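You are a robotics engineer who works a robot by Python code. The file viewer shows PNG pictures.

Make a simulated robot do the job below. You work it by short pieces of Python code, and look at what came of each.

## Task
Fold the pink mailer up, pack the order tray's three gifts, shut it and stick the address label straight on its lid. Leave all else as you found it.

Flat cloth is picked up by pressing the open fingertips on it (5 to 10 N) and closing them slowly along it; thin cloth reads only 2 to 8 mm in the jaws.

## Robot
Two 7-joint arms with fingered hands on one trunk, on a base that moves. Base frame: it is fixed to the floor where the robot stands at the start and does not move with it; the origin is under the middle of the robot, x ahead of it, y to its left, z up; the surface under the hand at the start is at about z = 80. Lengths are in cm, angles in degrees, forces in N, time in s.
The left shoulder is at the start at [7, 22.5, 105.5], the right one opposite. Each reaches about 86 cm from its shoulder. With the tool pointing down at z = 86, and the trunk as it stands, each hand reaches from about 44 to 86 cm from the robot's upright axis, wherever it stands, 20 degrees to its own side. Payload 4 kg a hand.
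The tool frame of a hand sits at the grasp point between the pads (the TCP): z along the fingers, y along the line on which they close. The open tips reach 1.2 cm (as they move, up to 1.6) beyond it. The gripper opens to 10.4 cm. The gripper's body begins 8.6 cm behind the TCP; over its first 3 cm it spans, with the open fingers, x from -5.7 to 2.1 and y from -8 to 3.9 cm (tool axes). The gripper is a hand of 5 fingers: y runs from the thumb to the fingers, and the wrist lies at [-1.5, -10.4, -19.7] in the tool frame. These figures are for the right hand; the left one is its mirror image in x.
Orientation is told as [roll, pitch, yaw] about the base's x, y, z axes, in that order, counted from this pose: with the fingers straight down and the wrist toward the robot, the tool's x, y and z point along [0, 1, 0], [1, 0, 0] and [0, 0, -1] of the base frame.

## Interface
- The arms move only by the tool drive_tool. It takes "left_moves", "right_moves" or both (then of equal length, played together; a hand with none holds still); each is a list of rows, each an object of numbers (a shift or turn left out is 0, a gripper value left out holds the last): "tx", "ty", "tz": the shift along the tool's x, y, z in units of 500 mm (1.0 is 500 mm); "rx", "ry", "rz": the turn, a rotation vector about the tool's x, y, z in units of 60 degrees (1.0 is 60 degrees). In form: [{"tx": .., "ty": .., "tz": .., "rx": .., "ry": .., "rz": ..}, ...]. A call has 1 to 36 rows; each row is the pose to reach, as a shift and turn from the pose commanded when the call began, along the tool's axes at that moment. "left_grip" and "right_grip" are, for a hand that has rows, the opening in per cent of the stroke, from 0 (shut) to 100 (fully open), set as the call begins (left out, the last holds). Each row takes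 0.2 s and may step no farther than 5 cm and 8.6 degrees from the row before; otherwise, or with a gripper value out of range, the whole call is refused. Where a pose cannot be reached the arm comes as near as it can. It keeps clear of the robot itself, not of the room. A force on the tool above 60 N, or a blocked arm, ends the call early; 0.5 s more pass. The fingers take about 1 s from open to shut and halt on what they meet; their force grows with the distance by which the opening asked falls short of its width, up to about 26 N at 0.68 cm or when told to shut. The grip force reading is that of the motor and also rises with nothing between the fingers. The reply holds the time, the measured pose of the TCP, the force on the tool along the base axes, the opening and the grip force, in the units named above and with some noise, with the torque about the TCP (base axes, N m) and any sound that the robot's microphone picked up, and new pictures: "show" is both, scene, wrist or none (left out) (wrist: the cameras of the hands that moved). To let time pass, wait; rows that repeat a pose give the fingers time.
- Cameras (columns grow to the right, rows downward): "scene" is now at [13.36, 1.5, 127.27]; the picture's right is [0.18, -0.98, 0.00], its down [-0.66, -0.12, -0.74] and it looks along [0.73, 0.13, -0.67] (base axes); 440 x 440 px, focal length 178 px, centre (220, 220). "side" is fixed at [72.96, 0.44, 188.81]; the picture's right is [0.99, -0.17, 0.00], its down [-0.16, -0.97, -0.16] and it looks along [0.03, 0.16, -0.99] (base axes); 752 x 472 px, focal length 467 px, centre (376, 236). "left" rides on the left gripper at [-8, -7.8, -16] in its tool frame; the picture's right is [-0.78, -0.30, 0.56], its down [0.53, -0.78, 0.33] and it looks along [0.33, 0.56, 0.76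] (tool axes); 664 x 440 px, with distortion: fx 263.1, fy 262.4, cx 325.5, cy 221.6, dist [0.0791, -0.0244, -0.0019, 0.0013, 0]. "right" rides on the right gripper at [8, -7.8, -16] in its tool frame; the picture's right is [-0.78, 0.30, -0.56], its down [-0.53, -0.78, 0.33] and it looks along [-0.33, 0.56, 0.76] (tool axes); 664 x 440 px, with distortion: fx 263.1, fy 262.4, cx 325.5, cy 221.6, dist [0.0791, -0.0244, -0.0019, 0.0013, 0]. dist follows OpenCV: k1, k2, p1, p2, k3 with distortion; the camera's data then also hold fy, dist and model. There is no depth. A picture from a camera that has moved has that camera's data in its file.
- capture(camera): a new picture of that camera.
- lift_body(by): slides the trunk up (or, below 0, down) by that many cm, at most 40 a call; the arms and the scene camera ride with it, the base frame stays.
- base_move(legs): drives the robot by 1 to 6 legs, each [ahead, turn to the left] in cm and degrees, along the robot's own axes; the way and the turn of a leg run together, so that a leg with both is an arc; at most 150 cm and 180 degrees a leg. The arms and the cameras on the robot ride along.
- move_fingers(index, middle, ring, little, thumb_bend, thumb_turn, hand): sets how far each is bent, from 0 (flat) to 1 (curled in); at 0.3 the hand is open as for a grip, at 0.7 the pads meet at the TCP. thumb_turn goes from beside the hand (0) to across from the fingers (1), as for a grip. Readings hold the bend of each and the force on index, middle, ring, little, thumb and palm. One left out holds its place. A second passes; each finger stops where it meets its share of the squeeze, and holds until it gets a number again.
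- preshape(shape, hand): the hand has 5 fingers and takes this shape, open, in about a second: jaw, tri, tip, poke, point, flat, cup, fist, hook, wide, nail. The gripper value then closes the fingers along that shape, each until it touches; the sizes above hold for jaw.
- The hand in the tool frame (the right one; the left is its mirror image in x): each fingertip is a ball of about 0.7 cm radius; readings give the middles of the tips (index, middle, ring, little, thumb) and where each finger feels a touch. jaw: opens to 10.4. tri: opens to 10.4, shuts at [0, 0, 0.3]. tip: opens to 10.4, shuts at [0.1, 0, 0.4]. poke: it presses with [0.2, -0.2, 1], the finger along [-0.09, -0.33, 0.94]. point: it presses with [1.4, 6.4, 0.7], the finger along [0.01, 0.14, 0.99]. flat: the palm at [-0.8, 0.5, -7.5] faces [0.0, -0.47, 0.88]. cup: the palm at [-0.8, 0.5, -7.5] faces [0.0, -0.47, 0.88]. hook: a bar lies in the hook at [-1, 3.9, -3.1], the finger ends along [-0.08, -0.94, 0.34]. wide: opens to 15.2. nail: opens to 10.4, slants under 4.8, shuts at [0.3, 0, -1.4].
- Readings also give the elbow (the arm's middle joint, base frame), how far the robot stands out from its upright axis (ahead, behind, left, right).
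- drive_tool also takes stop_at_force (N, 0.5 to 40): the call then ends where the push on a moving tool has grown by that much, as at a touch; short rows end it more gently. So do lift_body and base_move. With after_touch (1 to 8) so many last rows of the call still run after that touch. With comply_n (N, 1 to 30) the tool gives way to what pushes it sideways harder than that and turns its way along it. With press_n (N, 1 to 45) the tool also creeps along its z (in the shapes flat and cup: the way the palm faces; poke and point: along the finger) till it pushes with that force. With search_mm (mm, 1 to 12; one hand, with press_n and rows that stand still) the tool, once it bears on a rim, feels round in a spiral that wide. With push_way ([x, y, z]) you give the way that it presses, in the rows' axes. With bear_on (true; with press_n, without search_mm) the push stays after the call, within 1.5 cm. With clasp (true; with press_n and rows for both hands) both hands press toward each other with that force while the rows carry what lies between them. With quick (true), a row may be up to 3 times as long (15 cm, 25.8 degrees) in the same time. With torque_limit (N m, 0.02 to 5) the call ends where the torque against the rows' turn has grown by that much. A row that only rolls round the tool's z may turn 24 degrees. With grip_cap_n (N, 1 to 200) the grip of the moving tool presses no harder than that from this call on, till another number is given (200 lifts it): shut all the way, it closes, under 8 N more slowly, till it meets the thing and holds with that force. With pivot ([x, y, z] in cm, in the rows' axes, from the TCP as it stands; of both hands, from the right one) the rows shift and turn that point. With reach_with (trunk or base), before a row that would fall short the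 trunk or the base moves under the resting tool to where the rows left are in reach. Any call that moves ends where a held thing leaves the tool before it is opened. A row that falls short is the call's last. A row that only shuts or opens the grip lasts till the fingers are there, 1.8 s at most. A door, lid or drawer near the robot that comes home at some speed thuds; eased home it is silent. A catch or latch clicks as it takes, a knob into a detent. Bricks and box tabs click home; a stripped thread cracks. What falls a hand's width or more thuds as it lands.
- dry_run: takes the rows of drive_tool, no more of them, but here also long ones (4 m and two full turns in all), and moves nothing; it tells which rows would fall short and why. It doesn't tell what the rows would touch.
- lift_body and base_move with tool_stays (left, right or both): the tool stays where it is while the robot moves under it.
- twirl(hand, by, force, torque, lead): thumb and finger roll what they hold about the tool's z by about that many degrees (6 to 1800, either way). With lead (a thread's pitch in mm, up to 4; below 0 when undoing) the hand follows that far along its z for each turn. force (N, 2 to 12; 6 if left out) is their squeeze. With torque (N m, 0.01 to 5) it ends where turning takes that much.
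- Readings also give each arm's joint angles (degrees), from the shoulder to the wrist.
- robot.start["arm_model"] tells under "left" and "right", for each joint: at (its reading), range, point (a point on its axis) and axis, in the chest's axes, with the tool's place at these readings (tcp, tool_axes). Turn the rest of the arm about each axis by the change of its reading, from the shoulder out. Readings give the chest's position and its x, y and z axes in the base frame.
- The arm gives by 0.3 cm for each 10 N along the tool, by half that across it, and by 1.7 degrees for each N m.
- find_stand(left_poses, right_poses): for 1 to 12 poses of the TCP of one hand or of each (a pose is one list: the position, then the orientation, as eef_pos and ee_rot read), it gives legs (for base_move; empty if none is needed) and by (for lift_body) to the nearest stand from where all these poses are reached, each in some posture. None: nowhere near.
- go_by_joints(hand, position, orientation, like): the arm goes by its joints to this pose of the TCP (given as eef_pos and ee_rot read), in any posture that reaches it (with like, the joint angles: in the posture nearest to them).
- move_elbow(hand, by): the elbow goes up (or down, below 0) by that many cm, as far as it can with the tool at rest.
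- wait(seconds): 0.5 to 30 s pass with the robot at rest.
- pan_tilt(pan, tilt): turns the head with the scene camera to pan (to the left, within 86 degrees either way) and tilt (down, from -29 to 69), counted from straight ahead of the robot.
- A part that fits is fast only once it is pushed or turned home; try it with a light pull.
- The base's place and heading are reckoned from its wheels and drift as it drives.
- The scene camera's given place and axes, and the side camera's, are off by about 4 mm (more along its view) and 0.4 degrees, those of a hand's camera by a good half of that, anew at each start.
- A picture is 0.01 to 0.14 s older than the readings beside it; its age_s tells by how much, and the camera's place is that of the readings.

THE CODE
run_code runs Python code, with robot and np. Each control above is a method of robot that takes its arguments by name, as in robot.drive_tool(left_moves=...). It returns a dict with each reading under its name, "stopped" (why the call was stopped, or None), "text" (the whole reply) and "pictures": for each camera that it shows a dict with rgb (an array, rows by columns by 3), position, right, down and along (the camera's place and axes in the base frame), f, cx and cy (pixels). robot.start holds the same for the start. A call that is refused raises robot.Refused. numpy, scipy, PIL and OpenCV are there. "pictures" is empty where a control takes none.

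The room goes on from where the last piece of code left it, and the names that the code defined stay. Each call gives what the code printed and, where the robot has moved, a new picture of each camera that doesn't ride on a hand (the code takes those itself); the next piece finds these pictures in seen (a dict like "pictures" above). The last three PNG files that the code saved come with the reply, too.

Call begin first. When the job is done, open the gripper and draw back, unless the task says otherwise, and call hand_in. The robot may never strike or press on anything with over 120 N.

Request:
begin()

```text
The code runs in /workdir/runs/start0.
time_s: 0.0
left_eef_pos: [50.95, 32.34, 103.55]
left_ee_rot: [0.0, -0.1, 0.0]
left_force: [-0.1, 0.2, 1.2]
left_torque: [0.0, 0.06, -0.06]
left_gripper_width: 10.35
left_grasp_force: 0.1
left_shape: jaw
left_bend: [0.3, 0.3, 0.3, 0.3, 0.3, 0.97]
left_finger forces: [0.0, 0.0, 0.0, 0.0, 0.1, 0.1]
left_fingertips: [[-0.64, 5.82, 0.23], [1.13, 5.91, 0.41], [2.81, 6.05, 0.03], [4.37, 5.73, -1.94], [-0.03, -5.86, 0.26]]
left_joint angles: [65.9, 49.7, -19.2, 111.1, 60.6, -115.1, 31.5]
left_elbow: [27.82, 47.07, 98.25]
right_eef_pos: [50.06, -14.85, 104.97]
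right_ee_rot: [0.0, -0.1, 0.1]
right_force: [-0.1, 0.3, 0.8]
right_torque: [-0.02, 0.01, 0.0]
right_gripper_width: 10.32
right_grasp_force: 0.1
right_shape: jaw
right_bend: [0.3, 0.3, 0.3, 0.3, 0.3, 0.97]
right_finger forces: [0.0, 0.1, 0.0, 0.1, 0.1, 0.0]
right_fingertips: [[0.54, 5.86, 0.26], [-1.06, 5.86, 0.45], [-2.75, 5.85, -0.08], [-4.32, 5.71, -1.94], [0.04, -5.91, 0.21]]
right_joint angles: [87.3, 35.3, -48.3, 113.7, 65.0, -115.2, 60.9]
right_elbow: [34.58, -40.53, 105.44]
trunk travel left (down, up): [-55.0, 39.0]
robot x, y, heading: [-0.26, -0.11, -0.1]
stands out: [58.5, 27.0, 55.3, 48.1]
chest position: [-0.0, -0.07, 105.59]
chest axes: [[1.0, 0.0, -0.0002], [0.0, 1.0, -0.0001], [0.0002, 0.0001, 1.0]]
head pan, tilt: [10.2, 41.8]
at 0 s; pictures: scene, side
```

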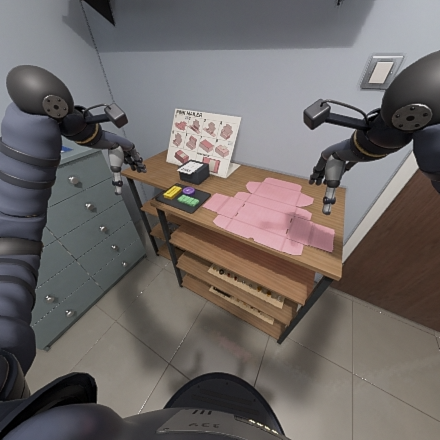

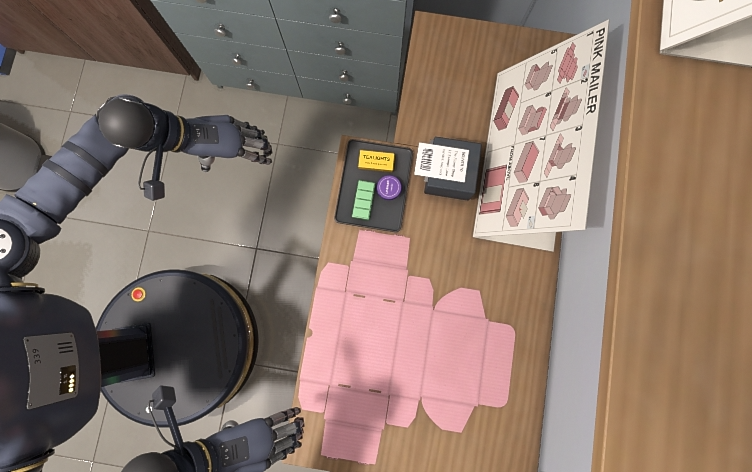

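```python
from PIL import Image
import cv2, json
print(robot.start.keys())
print(robot.start['arm_model'])
def save(p,name,scale=1,crop=None):
    im=p['rgb'] if isinstance(p,dict) else p
    if crop: im=im[crop[1]:crop[3],crop[0]:crop[2]]
    im=cv2.resize(np.ascontiguousarray(im),None,fx=scale,fy=scale,interpolation=cv2.INTER_CUBIC)
    Image.fromarray(im).save(name+'.png')
s=robot.start['pictures']['side']
print({k:v for k,v in s.items() if k!='rgb'})
save(s,'a',4,(460,10,640,260))
save(s,'b',3,(280,120,540,472))
l=robot.capture(camera='left'); print(l.keys())
save(l['pictures']['left'],'c',1.5)
```

```text
dict_keys(['stopped', 'text', 'time_s', 'left_eef_pos', 'left_ee_rot', 'left_force', 'left_torque', 'left_gripper_width', 'left_grasp_force', 'left_shape', 'left_bend', 'left_finger forces', 'left_fingertips', 'left_joint angles', 'left_elbow', 'right_eef_pos', 'right_ee_rot', 'right_force', 'right_torque', 'right_gripper_width', 'right_grasp_force', 'right_shape', 'right_bend', 'right_finger forces', 'right_fingertips', 'right_joint angles', 'right_elbow', 'trunk travel left (down, up)', 'robot x, y, heading', 'stands out', 'chest position', 'chest axes', 'head pan, tilt', 'pictures', 'arm_model'])
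{'left': {'at': [65.86, 49.67, -19.19, 111.08, 60.65, -115.13, 31.47], 'range': [[-66.0, 170.0], [-23.0, 147.0], [-147.0, 147.0], [2.0, 144.0], [-164.0, 164.0], [-115.0, 115.0], [-172.0, 172.0]], 'point': [[6.98, 15.49, 0.01], [6.98, 22.49, 0.01], [12.83, 30.04, -2.61], [27.7, 47.22, -7.2], [32.83, 43.8, 0.83], [40.44, 33.84, 17.77], [43.75, 33.84, 13.38]], 'axis': [[0.0, -1.0, -0.0001], [0.4088, -0.0001, 0.9126], [-0.5907, -0.7623, 0.2645], [0.5227, -0.6113, -0.5943], [-0.3611, 0.4727, -0.8038], [-0.4169, -0.8529, -0.3143], [-0.6019, -0.0001, 0.7986]], 'slides': [False, False, False, False, False, False, False], 'tcp': [50.89, 32.34, -1.95], 'tool_axes': [[0.0, 1.0, 0.0001], [1.0, 0.0, 0.0001], [0.0001, 0.0001, -1.0]]}, 'right': {'at': [87.3, 35.35, -48.34, 113.73, 65.02, -115.17, 60.88], 'range': [[-66.0, 170.0], [-23.0, 147.0], [-147.0, 147.0], [2.0, 144.0], [-164.0, 164.0], [-115.0, 115.0], [-172.0, 172.0]], 'point': [[6.98, -15.51, 0.01], [6.98, -22.51, 0.01], [15.05, -28.23, -0.37], [34.79, -40.38, 0.03], [37.61, -33.11, 6.48], [39.63, -16.44, 19.22], [42.94, -16.44, 14.83]], 'axis': [[0.0, -1.0, -0.0001], [-0.0469, 0.0001, -0.9989], [0.8148, -0.5785, -0.0383], [-0.349, -0.5422, 0.7643], [0.0959, 0.7907, 0.6047], [0.6976, -0.4867, 0.5257], [0.6018, -0.0001, -0.7986]], 'slides': [False, False, False, False, False, False, False], 'tcp': [50.08, -14.94, -0.5], 'tool_axes': [[0.0001, 1.0, 0.0], [1.0, -0.0001, 0.0], [0.0, 0.0, -1.0]]}}
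{'position': array([ 72.96,   0.44, 188.81]), 'right': array([ 0.9863, -0.1652,  0.    ]), 'down': array([-0.1631, -0.9739, -0.1578]), 'along': array([ 0.0261,  0.1556, -0.9875]), 'f': 466.8, 'cx': 376.0, 'cy': 236.0, 'age_s': 0.111}
dict_keys(['stopped', 'text', 'taken', 'pictures'])
at 0 s; pictures: a.png, b.png, c.png
```

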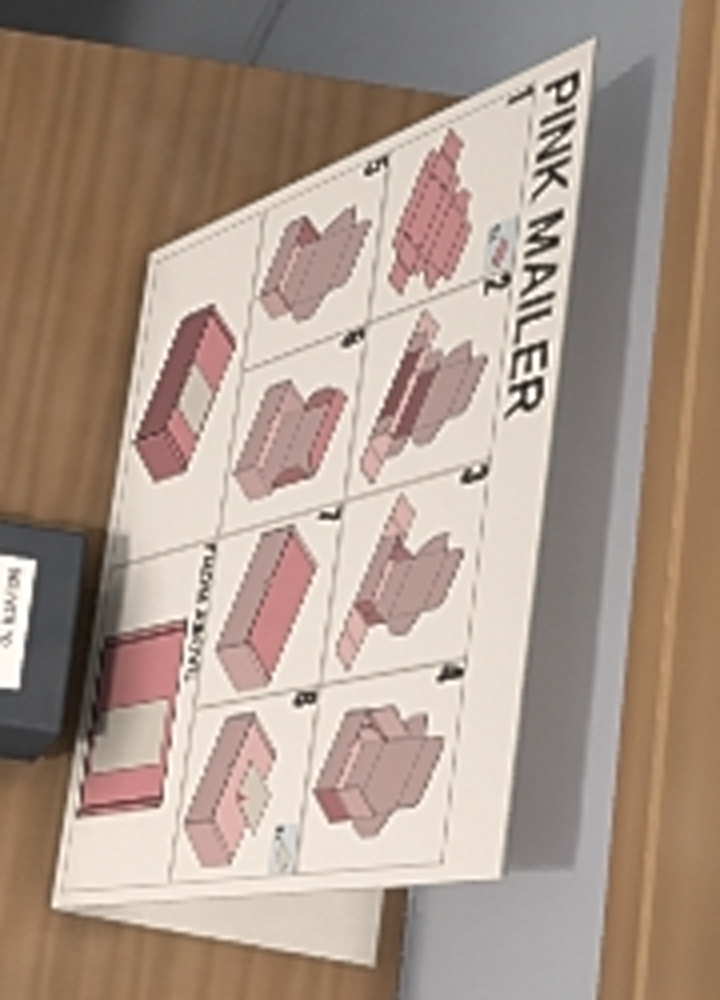

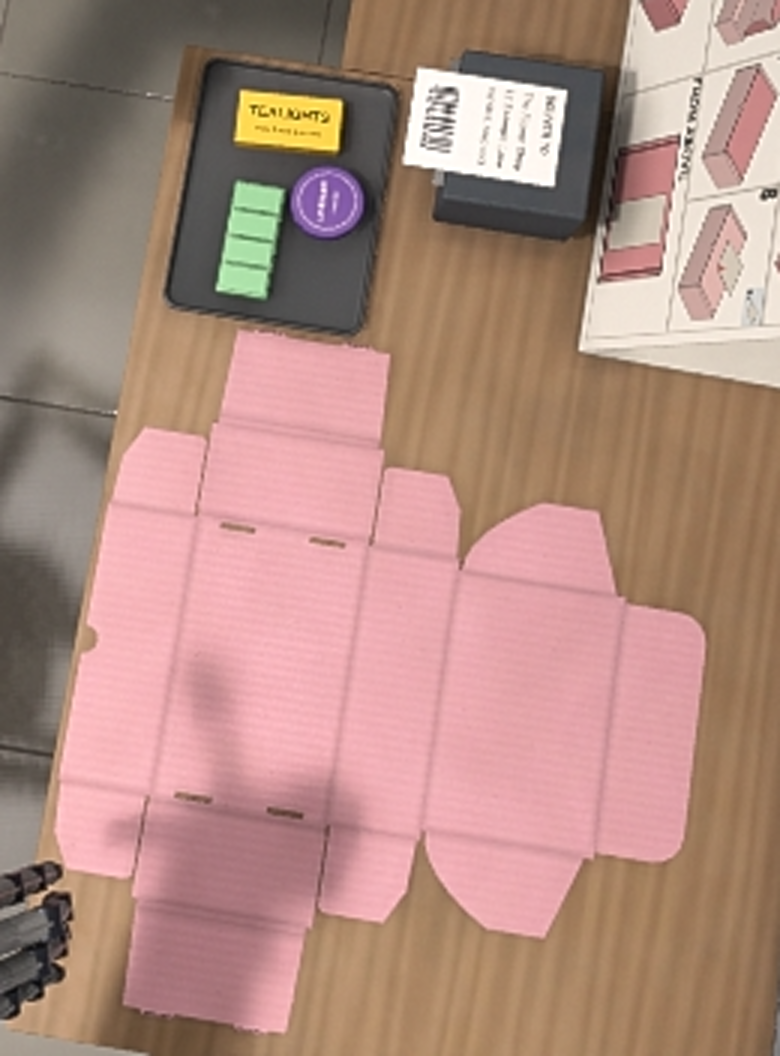

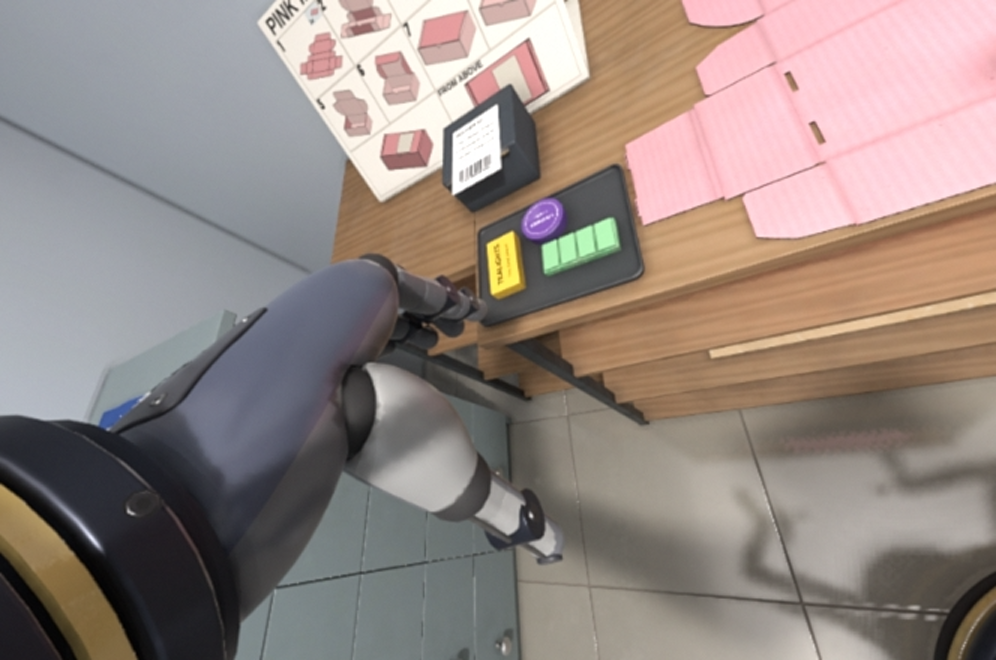

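```python
from scipy.spatial.transform import Rotation as Rot
R0=np.array([[0,1,0],[1,0,0],[0,0,-1.]]).T
def RfromE(e): return Rot.from_euler('xyz',e,degrees=True).as_matrix()@R0
def EfromR(R): return Rot.from_matrix(R@R0.T).as_euler('xyz',degrees=True)
def ray(p,u,v):
    if 'dist' in p:
        K=np.array([[p['f'],0,p['cx']],[0,p.get('fy',p['f']),p['cy']],[0,0,1.]])
        x,y=cv2.undistortPoints(np.array([[[u,v]]],float),K,np.array(p['dist'],float))[0,0]
    else:
        x=(u-p['cx'])/p['f']; y=(v-p['cy'])/p['f']
    d=np.array(p['right'])*x+np.array(p['down'])*y+np.array(p['along'])
    return np.array(p['position'],float),d/np.linalg.norm(d)
def hit(p,u,v,z=80):
    o,d=ray(p,u,v); return o+d*(z-o[2])/d[2]
def proj(p,P):
    P=np.atleast_2d(np.array(P,float))-np.array(p['position'])
    X=P@np.array(p['right']);Y=P@np.array(p['down']);Z=P@np.array(p['along'])
    x=X/Z;y=Y/Z
    if 'dist' in p:
        k1,k2,p1,p2,k3=p['dist']; r2=x*x+y*y; f=1+k1*r2+k2*r2**2+k3*r2**3
        x,y=x*f+2*p1*x*y+p2*(r2+2*x*x), y*f+p1*(r2+2*y*y)+2*p2*x*y
    return np.stack([x*p['f']+p['cx'],y*p.get('fy',p['f'])+p['cy']],-1)
def tri(*obs):
    A=np.zeros((3,3));b=np.zeros(3)
    for p,u,v in obs:
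        o,d=ray(p,u,v);M=np.eye(3)-np.outer(d,d);A+=M;b+=M@o
    X=np.linalg.solve(A,b)
    return X,[np.linalg.norm(np.cross(X-ray(p,u,v)[0],ray(p,u,v)[1])).round(2) for p,u,v in obs]
np.set_printoptions(precision=2,suppress=True,linewidth=160)
L0=l['pictures']['left']; print({k:v for k,v in L0.items() if k!='rgb'})
def b2(u,v): return (280+(u+.5)/3-.5,120+(v+.5)/3-.5)
for n,(u,v) in dict(slot1=(238,528),slot2=(327,542),slot3=(193,798),slot4=(285,813),base_fl=(197,516),base_bl=(371,545),base_br=(327,826),base_fr=(149,797),lidl=(462,570),lidr=(424,833),tuckl=(625,600),tuckr=(594,857),front_l=(108,501),front_r=(60,780),sidel=(238,332),sidel2=(389,354),sider=(124,1004),sider2=(287,1031),tray1=(205,60),tray2=(402,85),tray3=(360,335),tray4=(165,303),card1=(580,350)).items():
    print(n,hit(s,*b2(u,v)))
print(tri((s,*b2(238,528)),(L0,817/1.5,132/1.5)))
print(tri((s,*b2(327,542)),(L0,791/1.5,81/1.5)))
print(tri((s,*b2(580,350)),(L0,591/1.5,77/1.5)))
print(tri((s,460+597/4,10+38/4),(L0,258/1.5,22/1.5)))
print(tri((s,460+150/4,10+253/4),(L0,381/1.5,202/1.5)))
```

```text
{'position': array([ 43.15,  24.42, 119.58]), 'right': array([-0.3 , -0.78, -0.56]), 'down': array([-0.78,  0.54, -0.33]), 'along': array([ 0.56,  0.33, -0.76]), 'f': 263.1, 'cx': 325.5, 'cy': 221.6, 'fy': 262.4, 'dist': array([ 0.08, -0.02, -0.  ,  0.  ,  0.  ]), 'model': 'radial', 'age_s': 0.106}
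slot1 [69.65  4.45 80.  ]
slot2 [76.24  2.26 80.  ]
slot3 [ 63.13 -14.79  80.  ]
slot4 [ 69.74 -17.    80.  ]
base_fl [66.67  5.88 80.  ]
base_bl [79.54  1.48 80.  ]
base_br [ 72.68 -18.43  80.  ]
base_fr [ 59.89 -14.18  80.  ]
lidl [86.09 -1.55 80.  ]
lidr [ 79.73 -20.12  80.  ]
tuckl [97.97 -5.84 80.  ]
tuckr [ 91.89 -23.9   80.  ]
front_l [60.06  8.16 80.  ]
front_r [ 53.49 -11.86  80.  ]
sidel [72.09 19.59 80.  ]
sidel2 [83.53 15.89 80.  ]
sider [ 55.9  -28.31  80.  ]
sider2 [ 67.36 -32.12  80.  ]
tray1 [73.03 42.2  80.  ]
tray2 [88.46 37.46 80.  ]
tray3 [81.54 17.76 80.  ]
tray4 [66.77 22.84 80.  ]
card1 [98.4  13.72 80.  ]
(array([69.53,  4.29, 80.21]), [np.float64(0.2), np.float64(0.2)])
(array([76.12,  2.11, 80.34]), [np.float64(0.19), np.float64(0.19)])
(array([98.28, 13.47, 80.14]), [np.float64(0.25), np.float64(0.25)])
(array([126.52,  47.75, 106.45]), [np.float64(0.03), np.float64(0.03)])
(array([112.53,  53.11,  80.17]), [np.float64(0.01), np.float64(0.01)])
at 0 s; pictures: none, as the robot has not moved
```

```python
r=robot.pan_tilt(pan=70,tilt=40); save(r['pictures']['scene'],'a',2); pa=r['pictures']['scene']
r=robot.pan_tilt(pan=-70,tilt=40); save(r['pictures']['scene'],'b',2); pb=r['pictures']['scene']
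r=robot.pan_tilt(pan=0,tilt=35)
print(r['text'])
for n,(u,v,z) in dict(cab_floor1=(210,84,0),cab_floor2=(400,113,0),stool=(40,355,0),stool2=(40,355,45),tab1=(343,135,80),tab2=(290,460,80),tab3=(395,143,80),tab4=(415,12,80),tabback=(558,255,80),tabback2=(540,470,80)).items():
    print(n,hit(s,u,v,z))
```

```text
time_s: 6.1
left_eef_pos: [50.95, 32.34, 103.55]
left_ee_rot: [0.0, -0.1, 0.0]
left_force: [-0.2, -1.2, 0.7]
left_torque: [-0.01, 0.0, 0.0]
left_gripper_width: 10.35
left_grasp_force: 0.1
left_shape: jaw
left_bend: [0.3, 0.3, 0.3, 0.3, 0.3, 0.97]
left_finger forces: [0.1, 0.0, 0.0, 0.0, 0.0, 0.0]
left_fingertips: [[-0.64, 5.82, 0.23], [1.13, 5.91, 0.41], [2.81, 6.05, 0.03], [4.37, 5.73, -1.94], [-0.03, -5.86, 0.26]]
left_joint angles: [65.9, 49.7, -19.2, 111.1, 60.6, -115.1, 31.5]
left_elbow: [27.82, 47.07, 98.25]
right_eef_pos: [50.06, -14.86, 104.97]
right_ee_rot: [0.0, -0.1, 0.1]
right_force: [-0.2, 0.6, 0.2]
right_torque: [-0.01, 0.0, 0.04]
right_gripper_width: 10.32
right_grasp_force: 0.0
right_shape: jaw
right_bend: [0.3, 0.3, 0.3, 0.3, 0.3, 0.97]
right_finger forces: [0.1, 0.0, 0.0, 0.0, 0.0, 0.0]
right_fingertips: [[0.54, 5.86, 0.26], [-1.06, 5.86, 0.45], [-2.75, 5.85, -0.08], [-4.32, 5.71, -1.94], [0.04, -5.91, 0.21]]
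right_joint angles: [87.3, 35.3, -48.3, 113.7, 65.0, -115.2, 60.9]
right_elbow: [34.58, -40.53, 105.44]
trunk travel left (down, up): [-55.0, 39.0]
robot x, y, heading: [-0.26, -0.11, -0.1]
stands out: [58.5, 27.0, 55.3, 48.1]
chest position: [-0.0, -0.07, 105.59]
chest axes: [[1.0, 0.0, -0.0002], [0.0, 1.0, -0.0001], [0.0002, 0.0001, 1.0]]
head pan, tilt: [-0.1, 34.9]
cab_floor1 [ 18.19 107.63   0.  ]
cab_floor2 [96.87 81.03  0.  ]
stool [-60.31   5.26   0.  ]
stool2 [-28.55   4.11  45.  ]
tab1 [72.01 43.58 80.  ]
tab2 [ 49.03 -28.35  80.  ]
tab3 [84.2  39.47 80.  ]
tab4 [95.25 73.13 80.  ]
tabback [117.19   6.08  80.  ]
tabback2 [102.63 -39.41  80.  ]
at 6 s; pictures: scene, side, a.png, b.png
```

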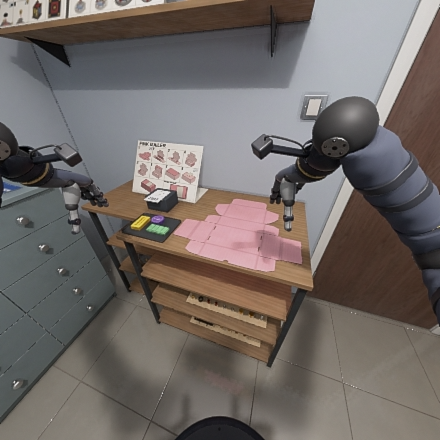

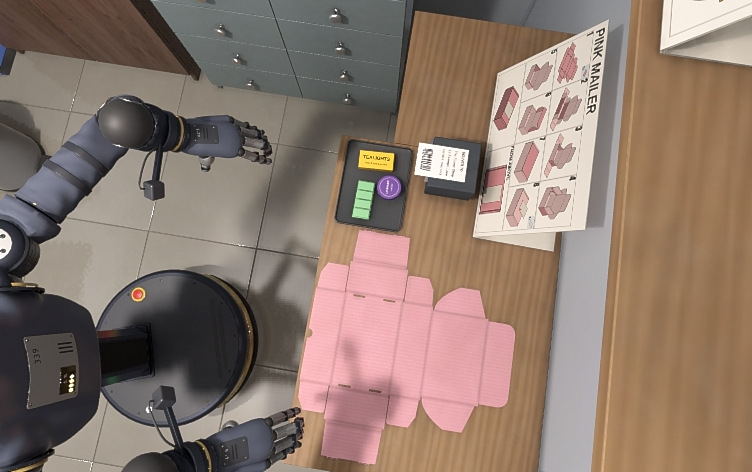

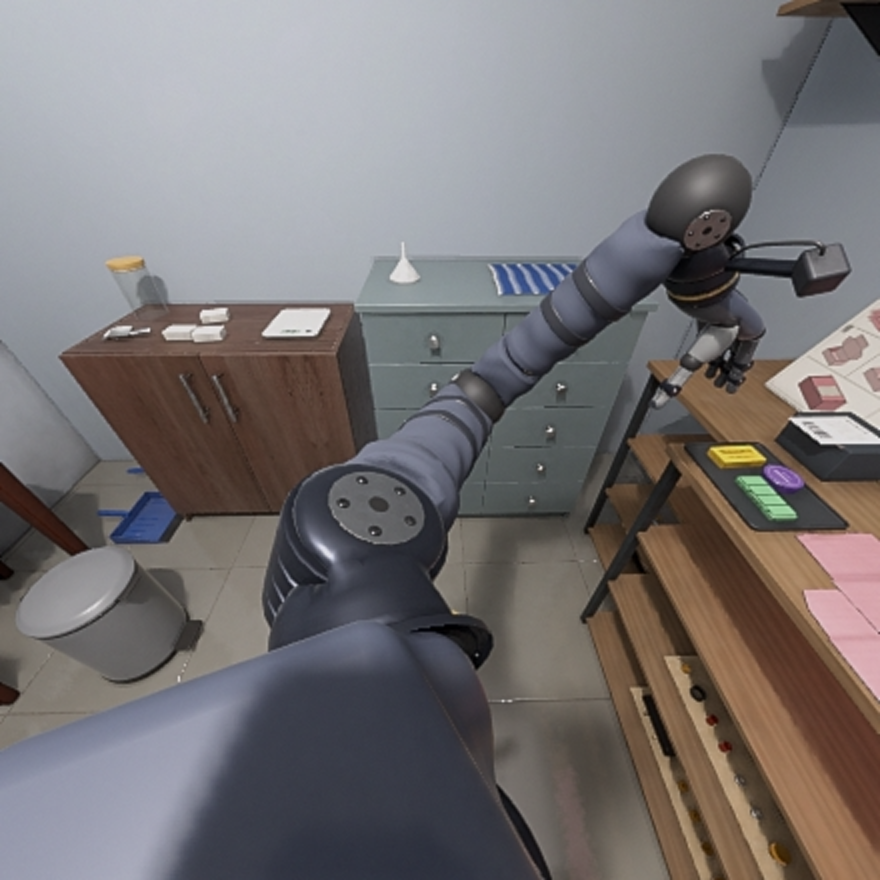

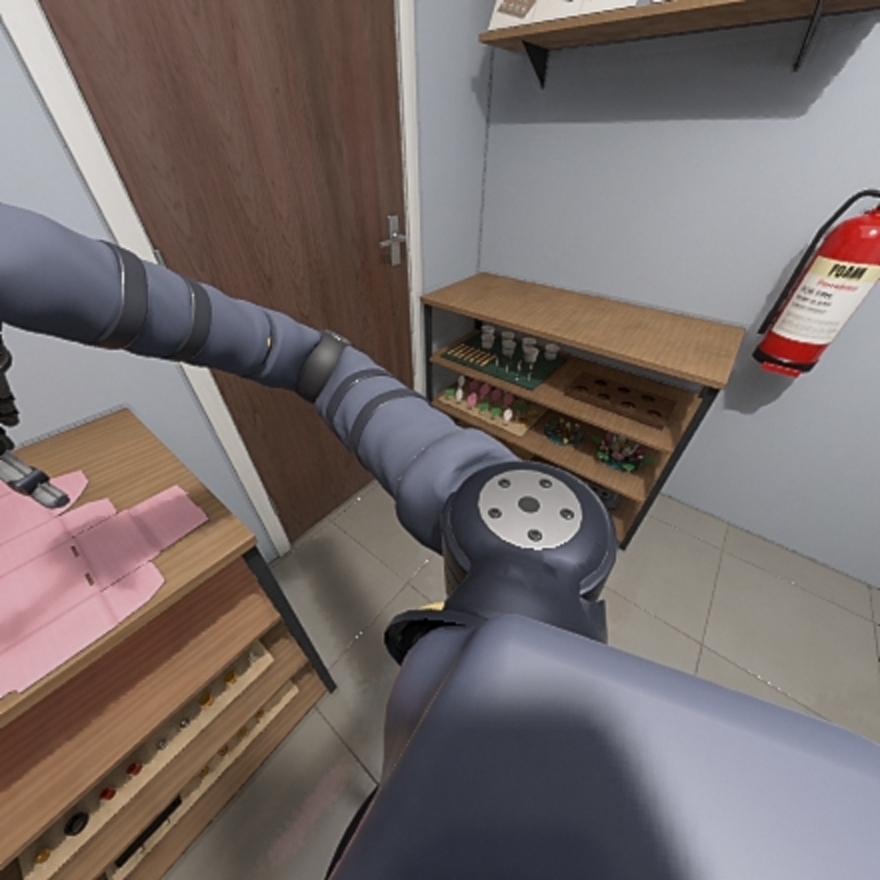

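```python
r=robot.base_move(legs=[[0,45],[18.5,0],[0,-63.7]])
print(r['text'])
```

```text
time_s: 12.6
left_eef_pos: [72.31, 26.43, 103.47]
left_ee_rot: [0.0, 0.0, -19.6]
left_force: [-0.3, 0.2, -1.0]
left_torque: [-0.02, 0.02, -0.02]
left_gripper_width: 10.35
left_grasp_force: 0.1
left_shape: jaw
left_bend: [0.3, 0.3, 0.3, 0.3, 0.3, 0.97]
left_finger forces: [0.1, 0.0, 0.0, 0.1, 0.0, 0.1]
left_fingertips: [[-0.64, 5.82, 0.23], [1.13, 5.91, 0.41], [2.81, 6.05, 0.03], [4.37, 5.73, -1.94], [-0.03, -5.86, 0.26]]
left_joint angles: [65.8, 49.7, -19.2, 111.1, 60.7, -115.1, 31.5]
left_elbow: [55.52, 48.07, 98.03]
right_eef_pos: [55.74, -17.98, 104.9]
right_ee_rot: [0.0, 0.0, -19.6]
right_force: [-0.1, 0.2, 0.0]
right_torque: [-0.01, 0.01, 0.02]
right_gripper_width: 10.36
right_grasp_force: 0.1
right_shape: jaw
right_bend: [0.3, 0.3, 0.3, 0.3, 0.3, 0.97]
right_finger forces: [0.0, 0.1, 0.0, 0.0, 0.0, 0.0]
right_fingertips: [[0.54, 5.86, 0.26], [-1.06, 5.86, 0.45], [-2.75, 5.85, -0.08], [-4.32, 5.71, -1.94], [0.04, -5.91, 0.21]]
right_joint angles: [87.2, 35.3, -48.3, 113.8, 65.0, -115.2, 60.9]
right_elbow: [32.98, -36.99, 105.36]
trunk travel left (down, up): [-55.0, 39.0]
robot x, y, heading: [13.3, 12.78, -19.6]
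stands out: [58.5, 27.0, 55.4, 48.1]
chest position: [13.59, 12.88, 105.54]
chest axes: [[0.9422, -0.335, -0.0001], [0.335, 0.9422, -0.0005], [0.0003, 0.0004, 1.0]]
head pan, tilt: [-0.1, 34.9]
at 13 s; pictures: scene, side
```

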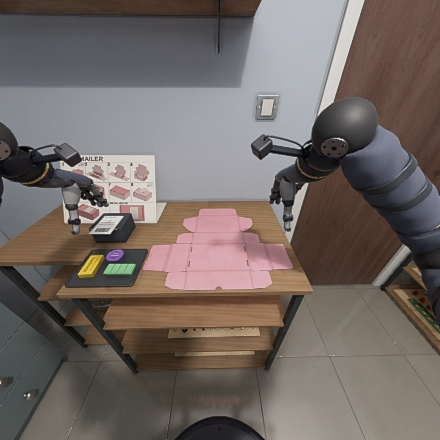

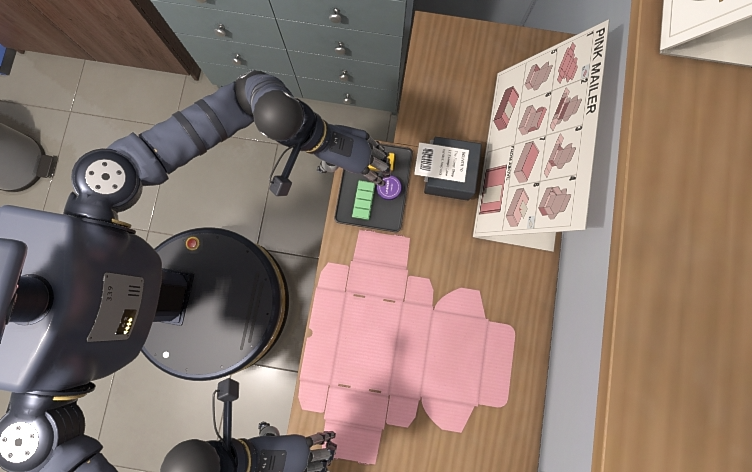

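```python
WY=-18.7; WO=np.array([69.7,-6.3,80.0]); WR=Rot.from_euler('z',WY,degrees=True).as_matrix()
def w2b(p): return (WR@np.array(p,float).T).T+WO
def b2w(p): return (WR.T@(np.array(p,float)-WO).T).T
S={'r':r}
def upd(r):
    if 'left_eef_pos' in r: S['r']=r
    return r
def pose(h):
    r=S['r']; return b2w(r[h+'_eef_pos']), WR.T@RfromE(r[h+'_ee_rot'])
def E(roll=0,pitch=0,yaw=0): return RfromE([roll,pitch,yaw])
def tips(h):
    p,R=pose(h); return p+np.array(S['r'][h+'_fingertips'])@R.T
def st(hs=('left','right'),tip=False):
    r=S['r']
    if isinstance(hs,str): hs=[hs]
    if r.get('stopped'): print('STOPPED:',r['stopped'])
    for ln in r['text'].split('\n'):
        k=ln.split(':')[0]
        if not (k.startswith('left_') or k.startswith('right_') or k in('time_s','trunk travel left (down, up)','robot x, y, heading','stands out','chest position','chest axes','head pan, tilt')): print('  >',ln)
    for h in hs:
        p,R=pose(h)
        print(h,'p',p,'e',EfromR(R).round(1),'F',(WR.T@np.array(r[h+'_force'])).round(1),'w',r[h+'_gripper_width'],'gf',r[h+'_grasp_force'],'ff',r[h+'_finger forces'],'q',np.round(r[h+'_joint angles']).astype(int).tolist(),'elb',b2w(r[h+'_elbow']).round(0))
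        if tip: print('   tips',tips(h).round(2).tolist(),'bend',r[h+'_bend'])
def interp(a,b,t):
    rv=Rot.from_matrix(a[1].T@b[1]).as_rotvec()
    return a[0]+(b[0]-a[0])*t, a[1]@Rot.from_rotvec(rv*t).as_matrix()
def plan(wps,step=3.0,rstep=7.0):
    # wps: dict hand-> list of (p,R) (None = keep), equal lengths
    hs=list(wps); cur={h:pose(h) for h in hs}; out={h:[] for h in hs}
    for i in range(len(wps[hs[0]])):
        tg={};n=1
        for h in hs:
            p,R=wps[h][i]
            tg[h]=(cur[h][0] if p is None else np.array(p,float), cur[h][1] if R is None else R)
            n=max(n,int(np.ceil(np.linalg.norm(tg[h][0]-cur[h][0])/step-1e-6)),int(np.ceil(np.degrees(Rot.from_matrix(cur[h][1].T@tg[h][1]).magnitude())/rstep-1e-6)))
        for h in hs:
            out[h]+=[interp(cur[h],tg[h],(k+1)/n) for k in range(n)]
        cur=tg
    return out
def torows(base,ps):
    rows=[]
    for p,R in ps:
        t=base[1].T@(p-base[0])/50; rv=np.degrees(Rot.from_matrix(base[1].T@R).as_rotvec())/60
        rows.append(dict(tx=float(t[0]),ty=float(t[1]),tz=float(t[2]),rx=float(rv[0]),ry=float(rv[1]),rz=float(rv[2])))
    return rows
def go(left=None,right=None,step=3.0,rstep=7.0,dry=False,hold=0,quiet=False,**kw):
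    wps={}
    if left is not None: wps['left']=left if isinstance(left,list) else [left]
    if right is not None: wps['right']=right if isinstance(right,list) else [right]
    out=plan(wps,step,rstep); hs=list(out)
    for h in hs: out[h]+= [out[h][-1]]*hold
    base={h:pose(h) for h in hs}; N=len(out[hs[0]])
    if dry:
        k=max(1,int(np.ceil(N/36))); idx=list(range(N-1,-1,-k))[::-1]
        d=robot.dry_run(**{h+'_moves':torows(base[h],[out[h][i] for i in idx]) for h in hs}); print(d['text']); return d
    for i in range(0,N,36):
        r=upd(robot.drive_tool(**{h+'_moves':torows(base[h],out[h][i:i+36]) for h in hs},**kw))
        if r.get('stopped'): break
        base={h:out[h][min(i+35,N-1)] for h in hs}
    if not quiet: st(hs)
    return r
def cap(c):
    p=robot.capture(camera=c)['pictures'][c]
    return p
def hitw(p,u,v,z=0): return b2w(hit(p,u,v,80+z))
def projw(p,P): return proj(p,w2b(P))
def triw(*o):
    X,e=tri(*o); return b2w(X),e
def camaxes(h):
    sg=1 if h=='right' else -1
    pos=np.array([8*sg,-7.8,-16.])
    if h=='left': A=np.array([[-0.78,-0.30,0.56],[0.53,-0.78,0.33],[0.33,0.56,0.76]]).T
    else: A=np.array([[-0.78,0.30,-0.56],[-0.53,-0.78,0.33],[-0.33,0.56,0.76]]).T
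    U,_,V=np.linalg.svd(A); return pos,U@V
st()
for n,P in dict(cardBR=[98.28,13.47,80.14],cardTL=[126.52,47.75,106.45],cardBL=[112.53,53.11,80.17],tab1=[72.01,43.58,80],tab2=[49.03,-28.35,80],back=[117.19,6.08,80],robot=[13.3,12.78,80]).items(): print(n,b2w(P))
go(left=([12,42,22],E(0,-35,-15)),dry=True)
```

```text
left p [-8.02 31.84 23.47] e [ 0.   0.  -0.9] F [-0.3  0.1 -1. ] w 10.35 gf 0.1 ff [0.1, 0.0, 0.0, 0.1, 0.0, 0.1] q [66, 50, -19, 111, 61, -115, 32] elb [-31.  47.  18.]
right p [ -9.48 -15.54  24.9 ] e [ 0.   0.  -0.9] F [-0.2  0.2  0. ] w 10.36 gf 0.1 ff [0.0, 0.1, 0.0, 0.0, 0.0, 0.0] q [87, 35, -48, 114, 65, -115, 61] elb [-25. -41.  25.]
cardBR [20.73 27.89  0.14]
cardTL [36.49 69.41 26.45]
cardBL [21.52 70.01  0.17]
tab1 [-13.8   47.99   0.  ]
tab2 [-12.51 -27.51   0.  ]
back [41.01 26.95  0.  ]
robot [-59.54  -0.01   0.  ]
every row is in reach
left fingertips at the last pose, as now bent (base frame): [[98.3, 26.2, 105.1], [99.3, 27.6, 105.1], [100.1, 29.1, 105.5], [99.9, 31.0, 106.9], [90.6, 32.1, 98.5]]
at 13 s; pictures: scene, side
```

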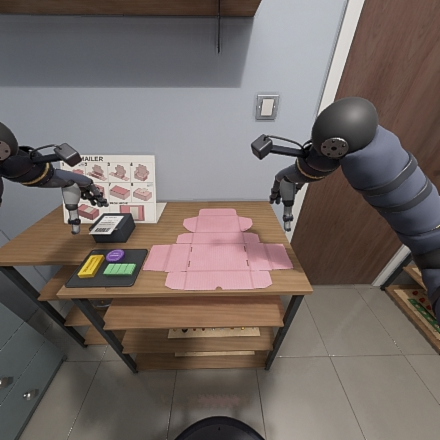

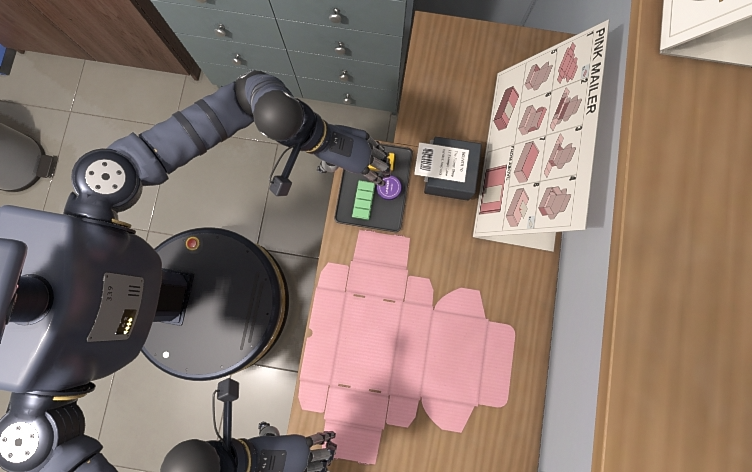

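```python
go(left=([15,52,22],E(0,-15,-20)))
p=cap('left'); save(p,'a',2.2); pc1=p
```

```text
> left hand out of reach, approached as far as the arm can: row 11 (row 11: the arm is stretched; short by 1.4 cm and 1.0 degrees)
  > left joints allow a turn about the tool's z of: [0.0, 0.0]
left p [13.85 50.97 22.01] e [ -0.3 -14.4 -18.8] F [-0.5 -0.4  0.5] w 10.35 gf 0.0 ff [0.0, 0.0, 0.1, 0.0, 0.0, 0.0] q [100, 35, -27, 7, 61, -72, -52] elb [-25.  41.  32.]
at 16 s; pictures: scene, side, a.png
```

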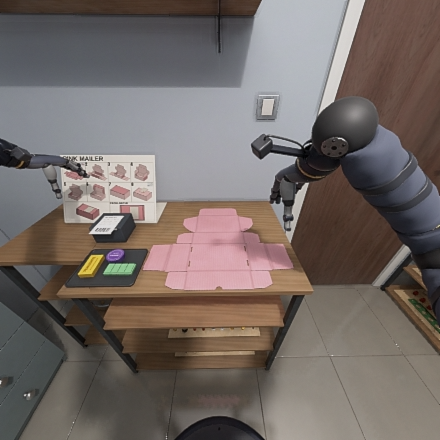

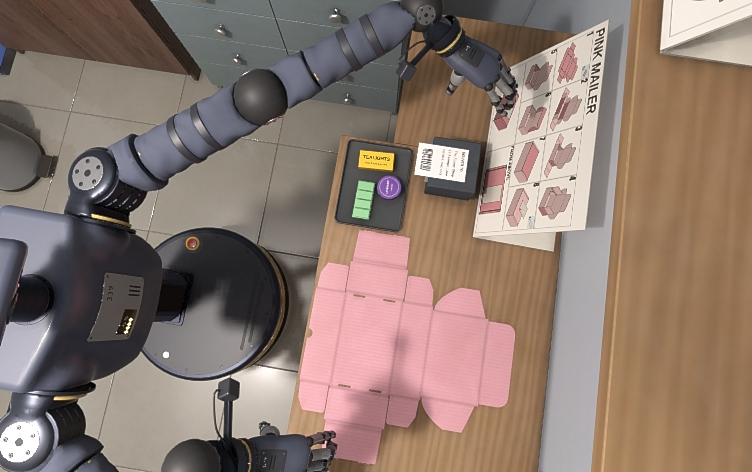

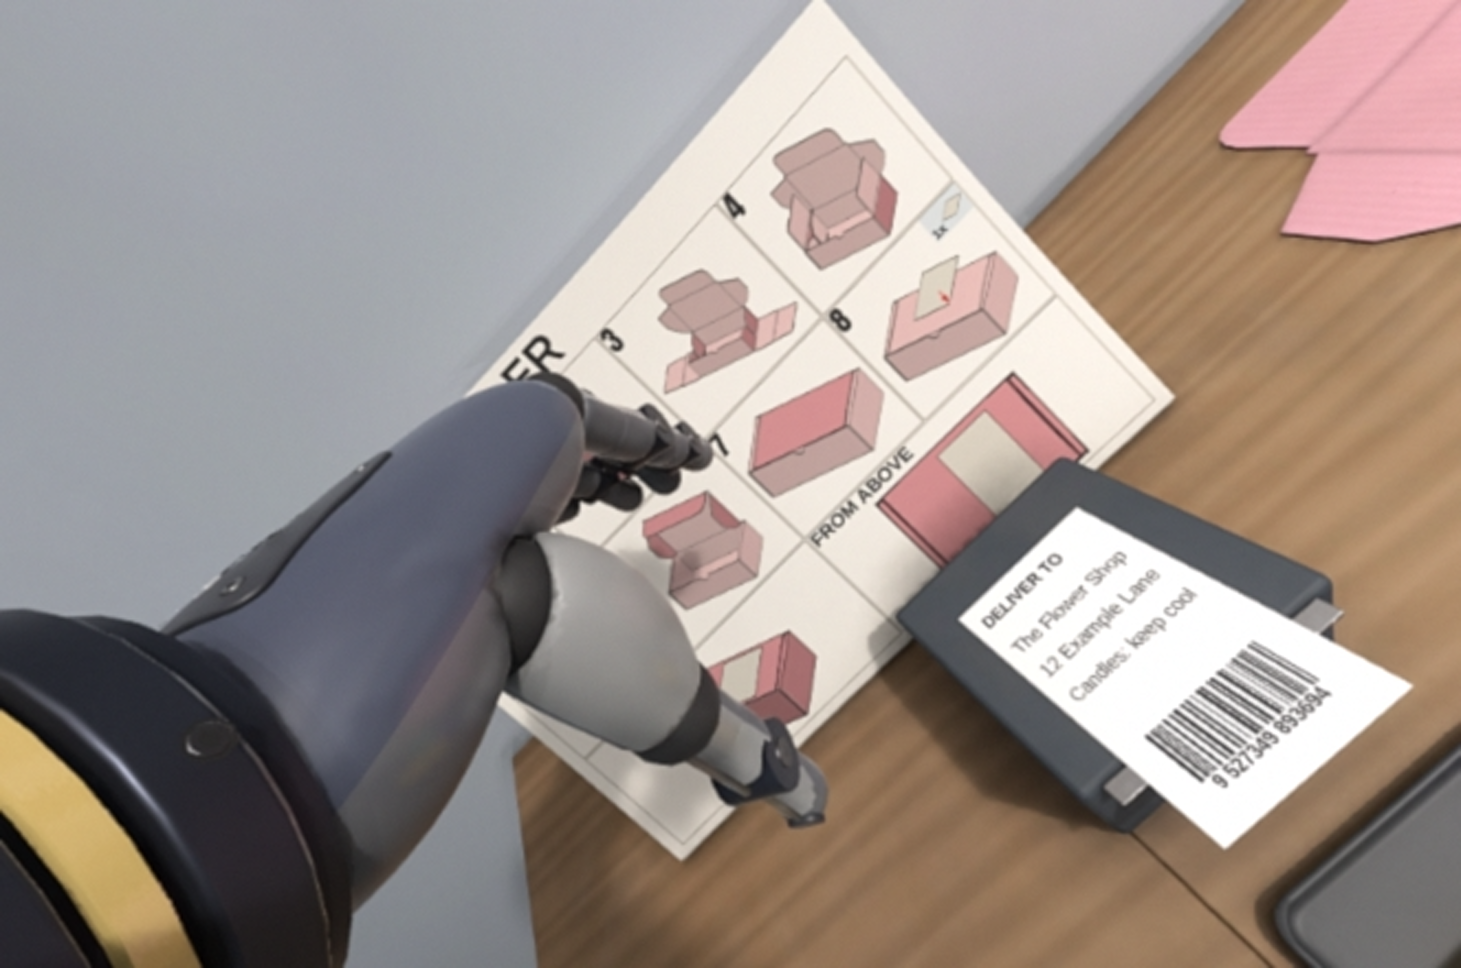

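```python
def rect(p,O,ex,ey,w,h,ppc=30):
    xs,ys=np.meshgrid(np.arange(int(w*ppc))/ppc,np.arange(int(h*ppc))/ppc)
    P=np.array(O,float)+xs[...,None]*np.array(ex,float)+ys[...,None]*np.array(ey,float)
    uv=projw(p,P.reshape(-1,3)).reshape(*xs.shape,2).astype(np.float32)
    return cv2.remap(p['rgb'],uv[...,0],uv[...,1],cv2.INTER_CUBIC)
ey=np.array([21-36.5,0,-26.4]);ey/=np.linalg.norm(ey)
save(rect(pc1,[36.5,72,26.4],[0,-1,0],ey,46,32),'a')
go(left=([11,52,20],E(0,-10,10)))
p=cap('left'); pc2=p; save(p,'c',1.5)
save(rect(p,[36.5,72,26.4],[0,-1,0],ey,46,32),'b')
```

```text
> left joints allow a turn about the tool's z of: [40.0, -80.0]
left p [11.   51.92 20.23] e [  0.2 -10.2  10.1] F [-0.1  0.6 -0.3] w 10.35 gf 0.1 ff [0.0, 0.1, 0.0, 0.1, 0.0, 0.0] q [76, 47, -29, 57, 47, -76, 2] elb [-29.  46.  22.]
at 17 s; pictures: scene, side, a.png, c.png, b.png
```

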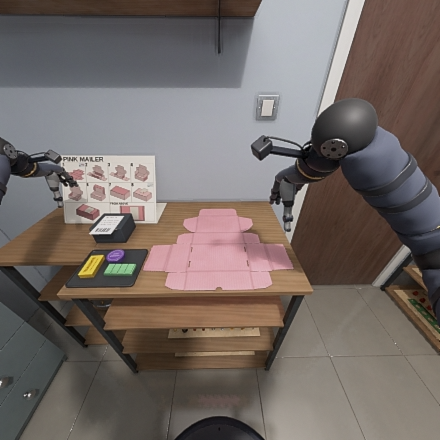

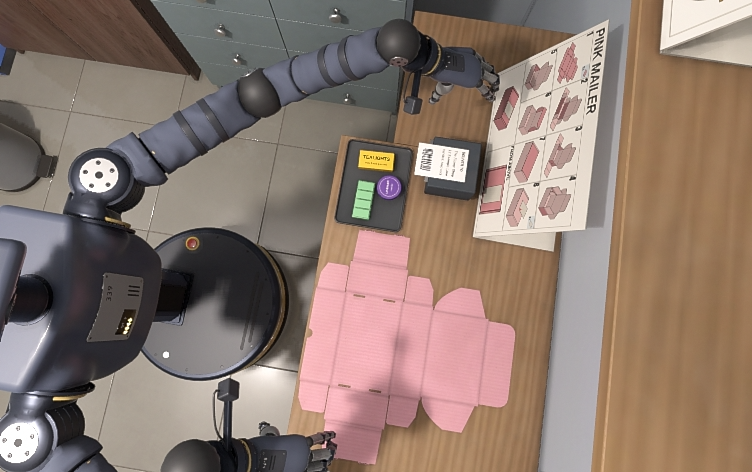

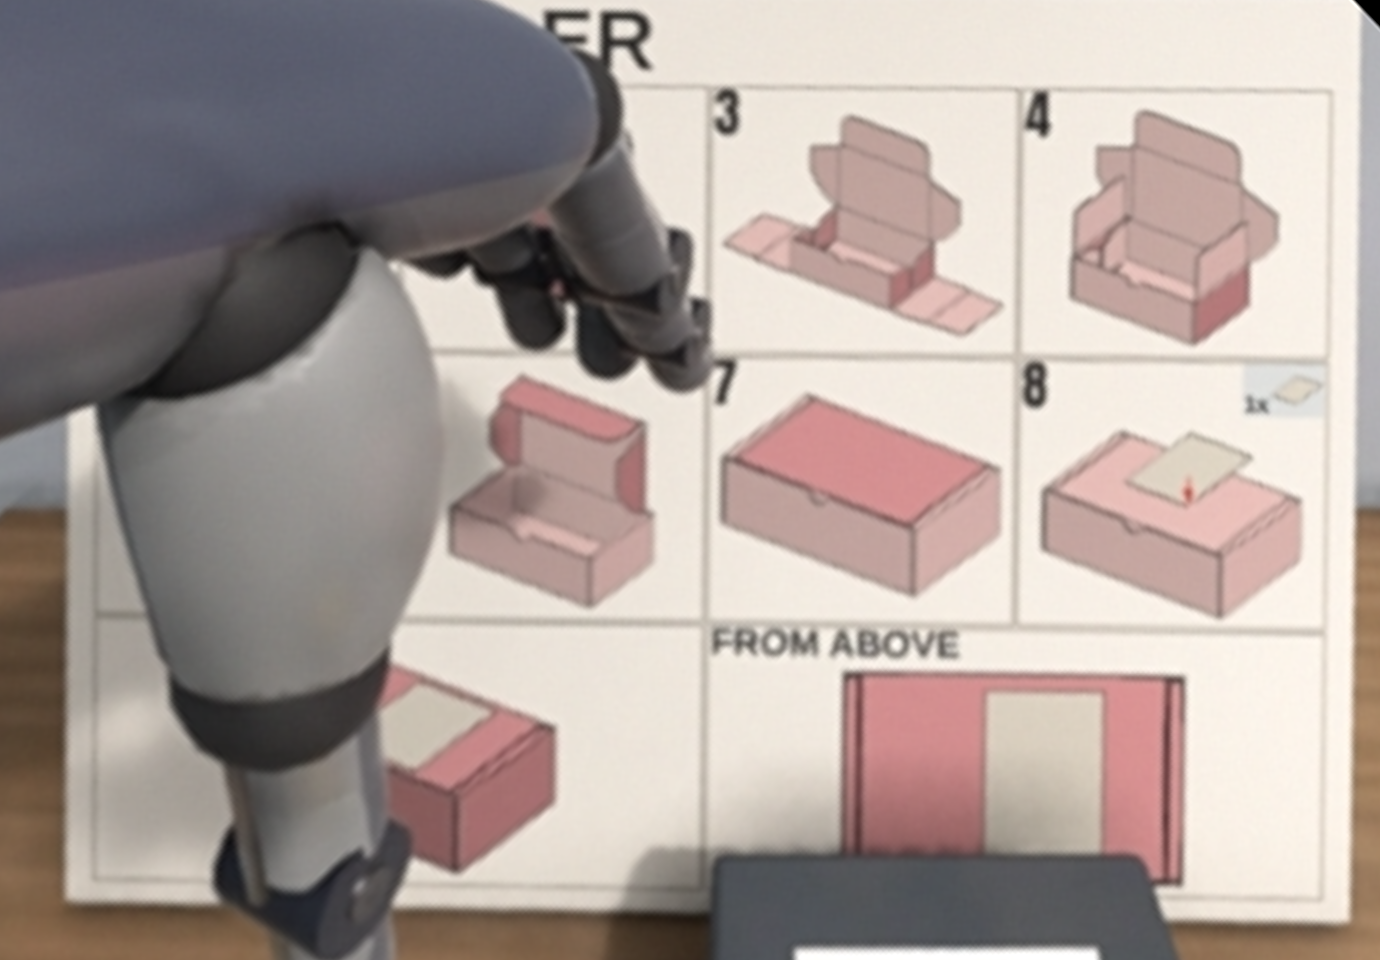

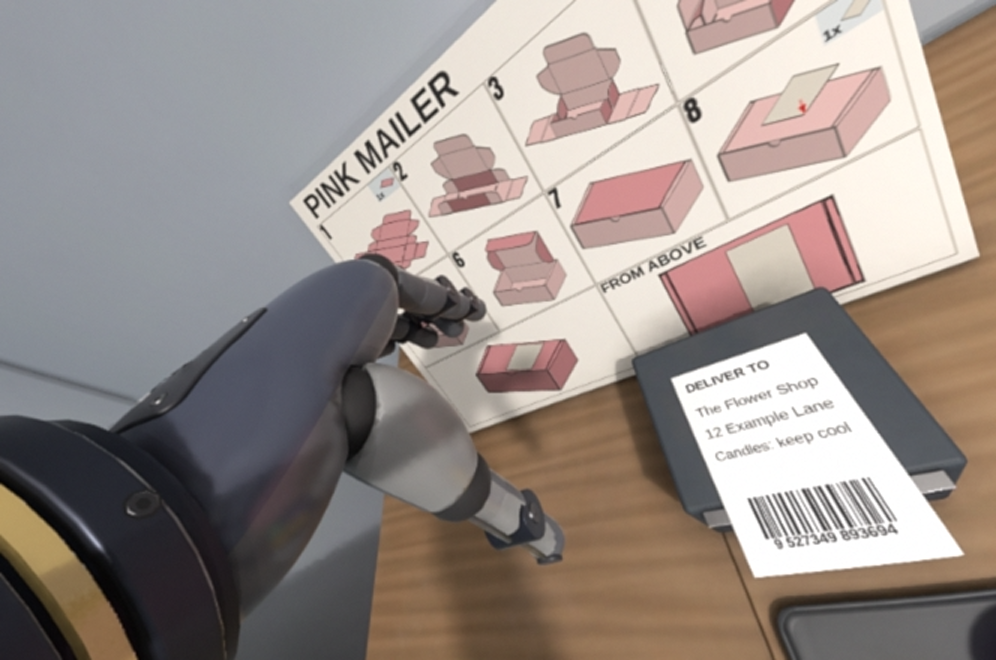

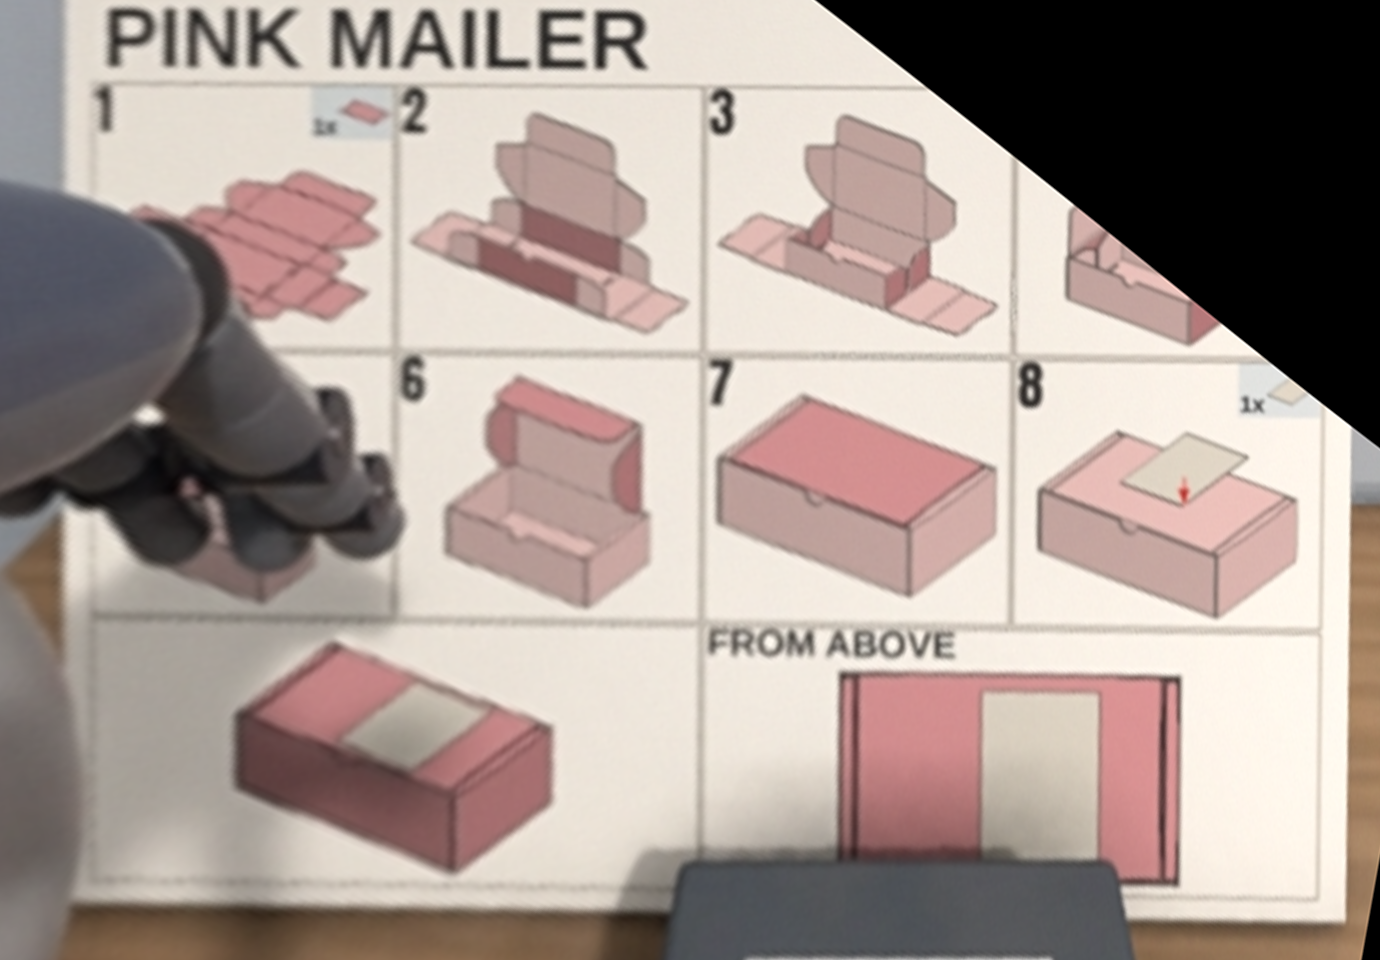

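```python
go(left=[([0,45,22],E(0,-10,0)),([2,22,14],E(0,10,-35))],right=[([-9,-16,24],E(0,0,0)),([2,-22,14],E(0,10,35))])
pl=cap('left');pr=cap('right')
save(pl,'a',2);save(pr,'b',2)
def top(p,z=0.2,u0=40,u1=-18,v0=32,v1=-32,ppc=20):
    im=rect(p,[u0,v0,z],[0,-1,0],[-1,0,0],v0-v1,u0-u1,ppc).copy()
    for u in range(int(np.ceil(u1/5)*5),int(u0)+1,5):
        y=int((u0-u)*ppc); cv2.line(im,(0,y),(12,y),(0,0,255),1); cv2.putText(im,str(u),(14,y+4),0,.45,(0,0,255),1)
        for v in range(int(np.ceil(v1/5)*5),int(v0)+1,5):
            x=int((v0-v)*ppc); cv2.circle(im,(x,y),1,(0,0,255),-1)
    for v in range(int(np.ceil(v1/5)*5),int(v0)+1,5):
        x=int((v0-v)*ppc); cv2.line(im,(x,0),(x,12),(0,0,255),1); cv2.putText(im,str(v),(x-8,26),0,.45,(0,0,255),1)
    return im
save(top(s),'c')
```

```text
> left joints allow a turn about the tool's z of: [70.0, -150.0]
  > right joints allow a turn about the tool's z of: [150.0, -70.0]
left p [ 1.89 22.18 14.01] e [ -0.4  10.2 -35.3] F [0.4 0.  0.3] w 10.35 gf 0.1 ff [0.0, 0.0, 0.0, 0.0, 0.0, 0.0] q [71, 35, -38, 83, 66, -99, -1] elb [-25.  40.  17.]
right p [  2.07 -22.15  14.03] e [ 0.   9.9 35.1] F [-0.5 -0.2 -0.1] w 10.36 gf 0.1 ff [0.0, 0.0, 0.1, 0.0, 0.0, 0.1] q [82, 40, -59, 81, 79, -87, 2] elb [-27. -43.  23.]
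at 21 s; pictures: scene, side, a.png, b.png, c.png
```

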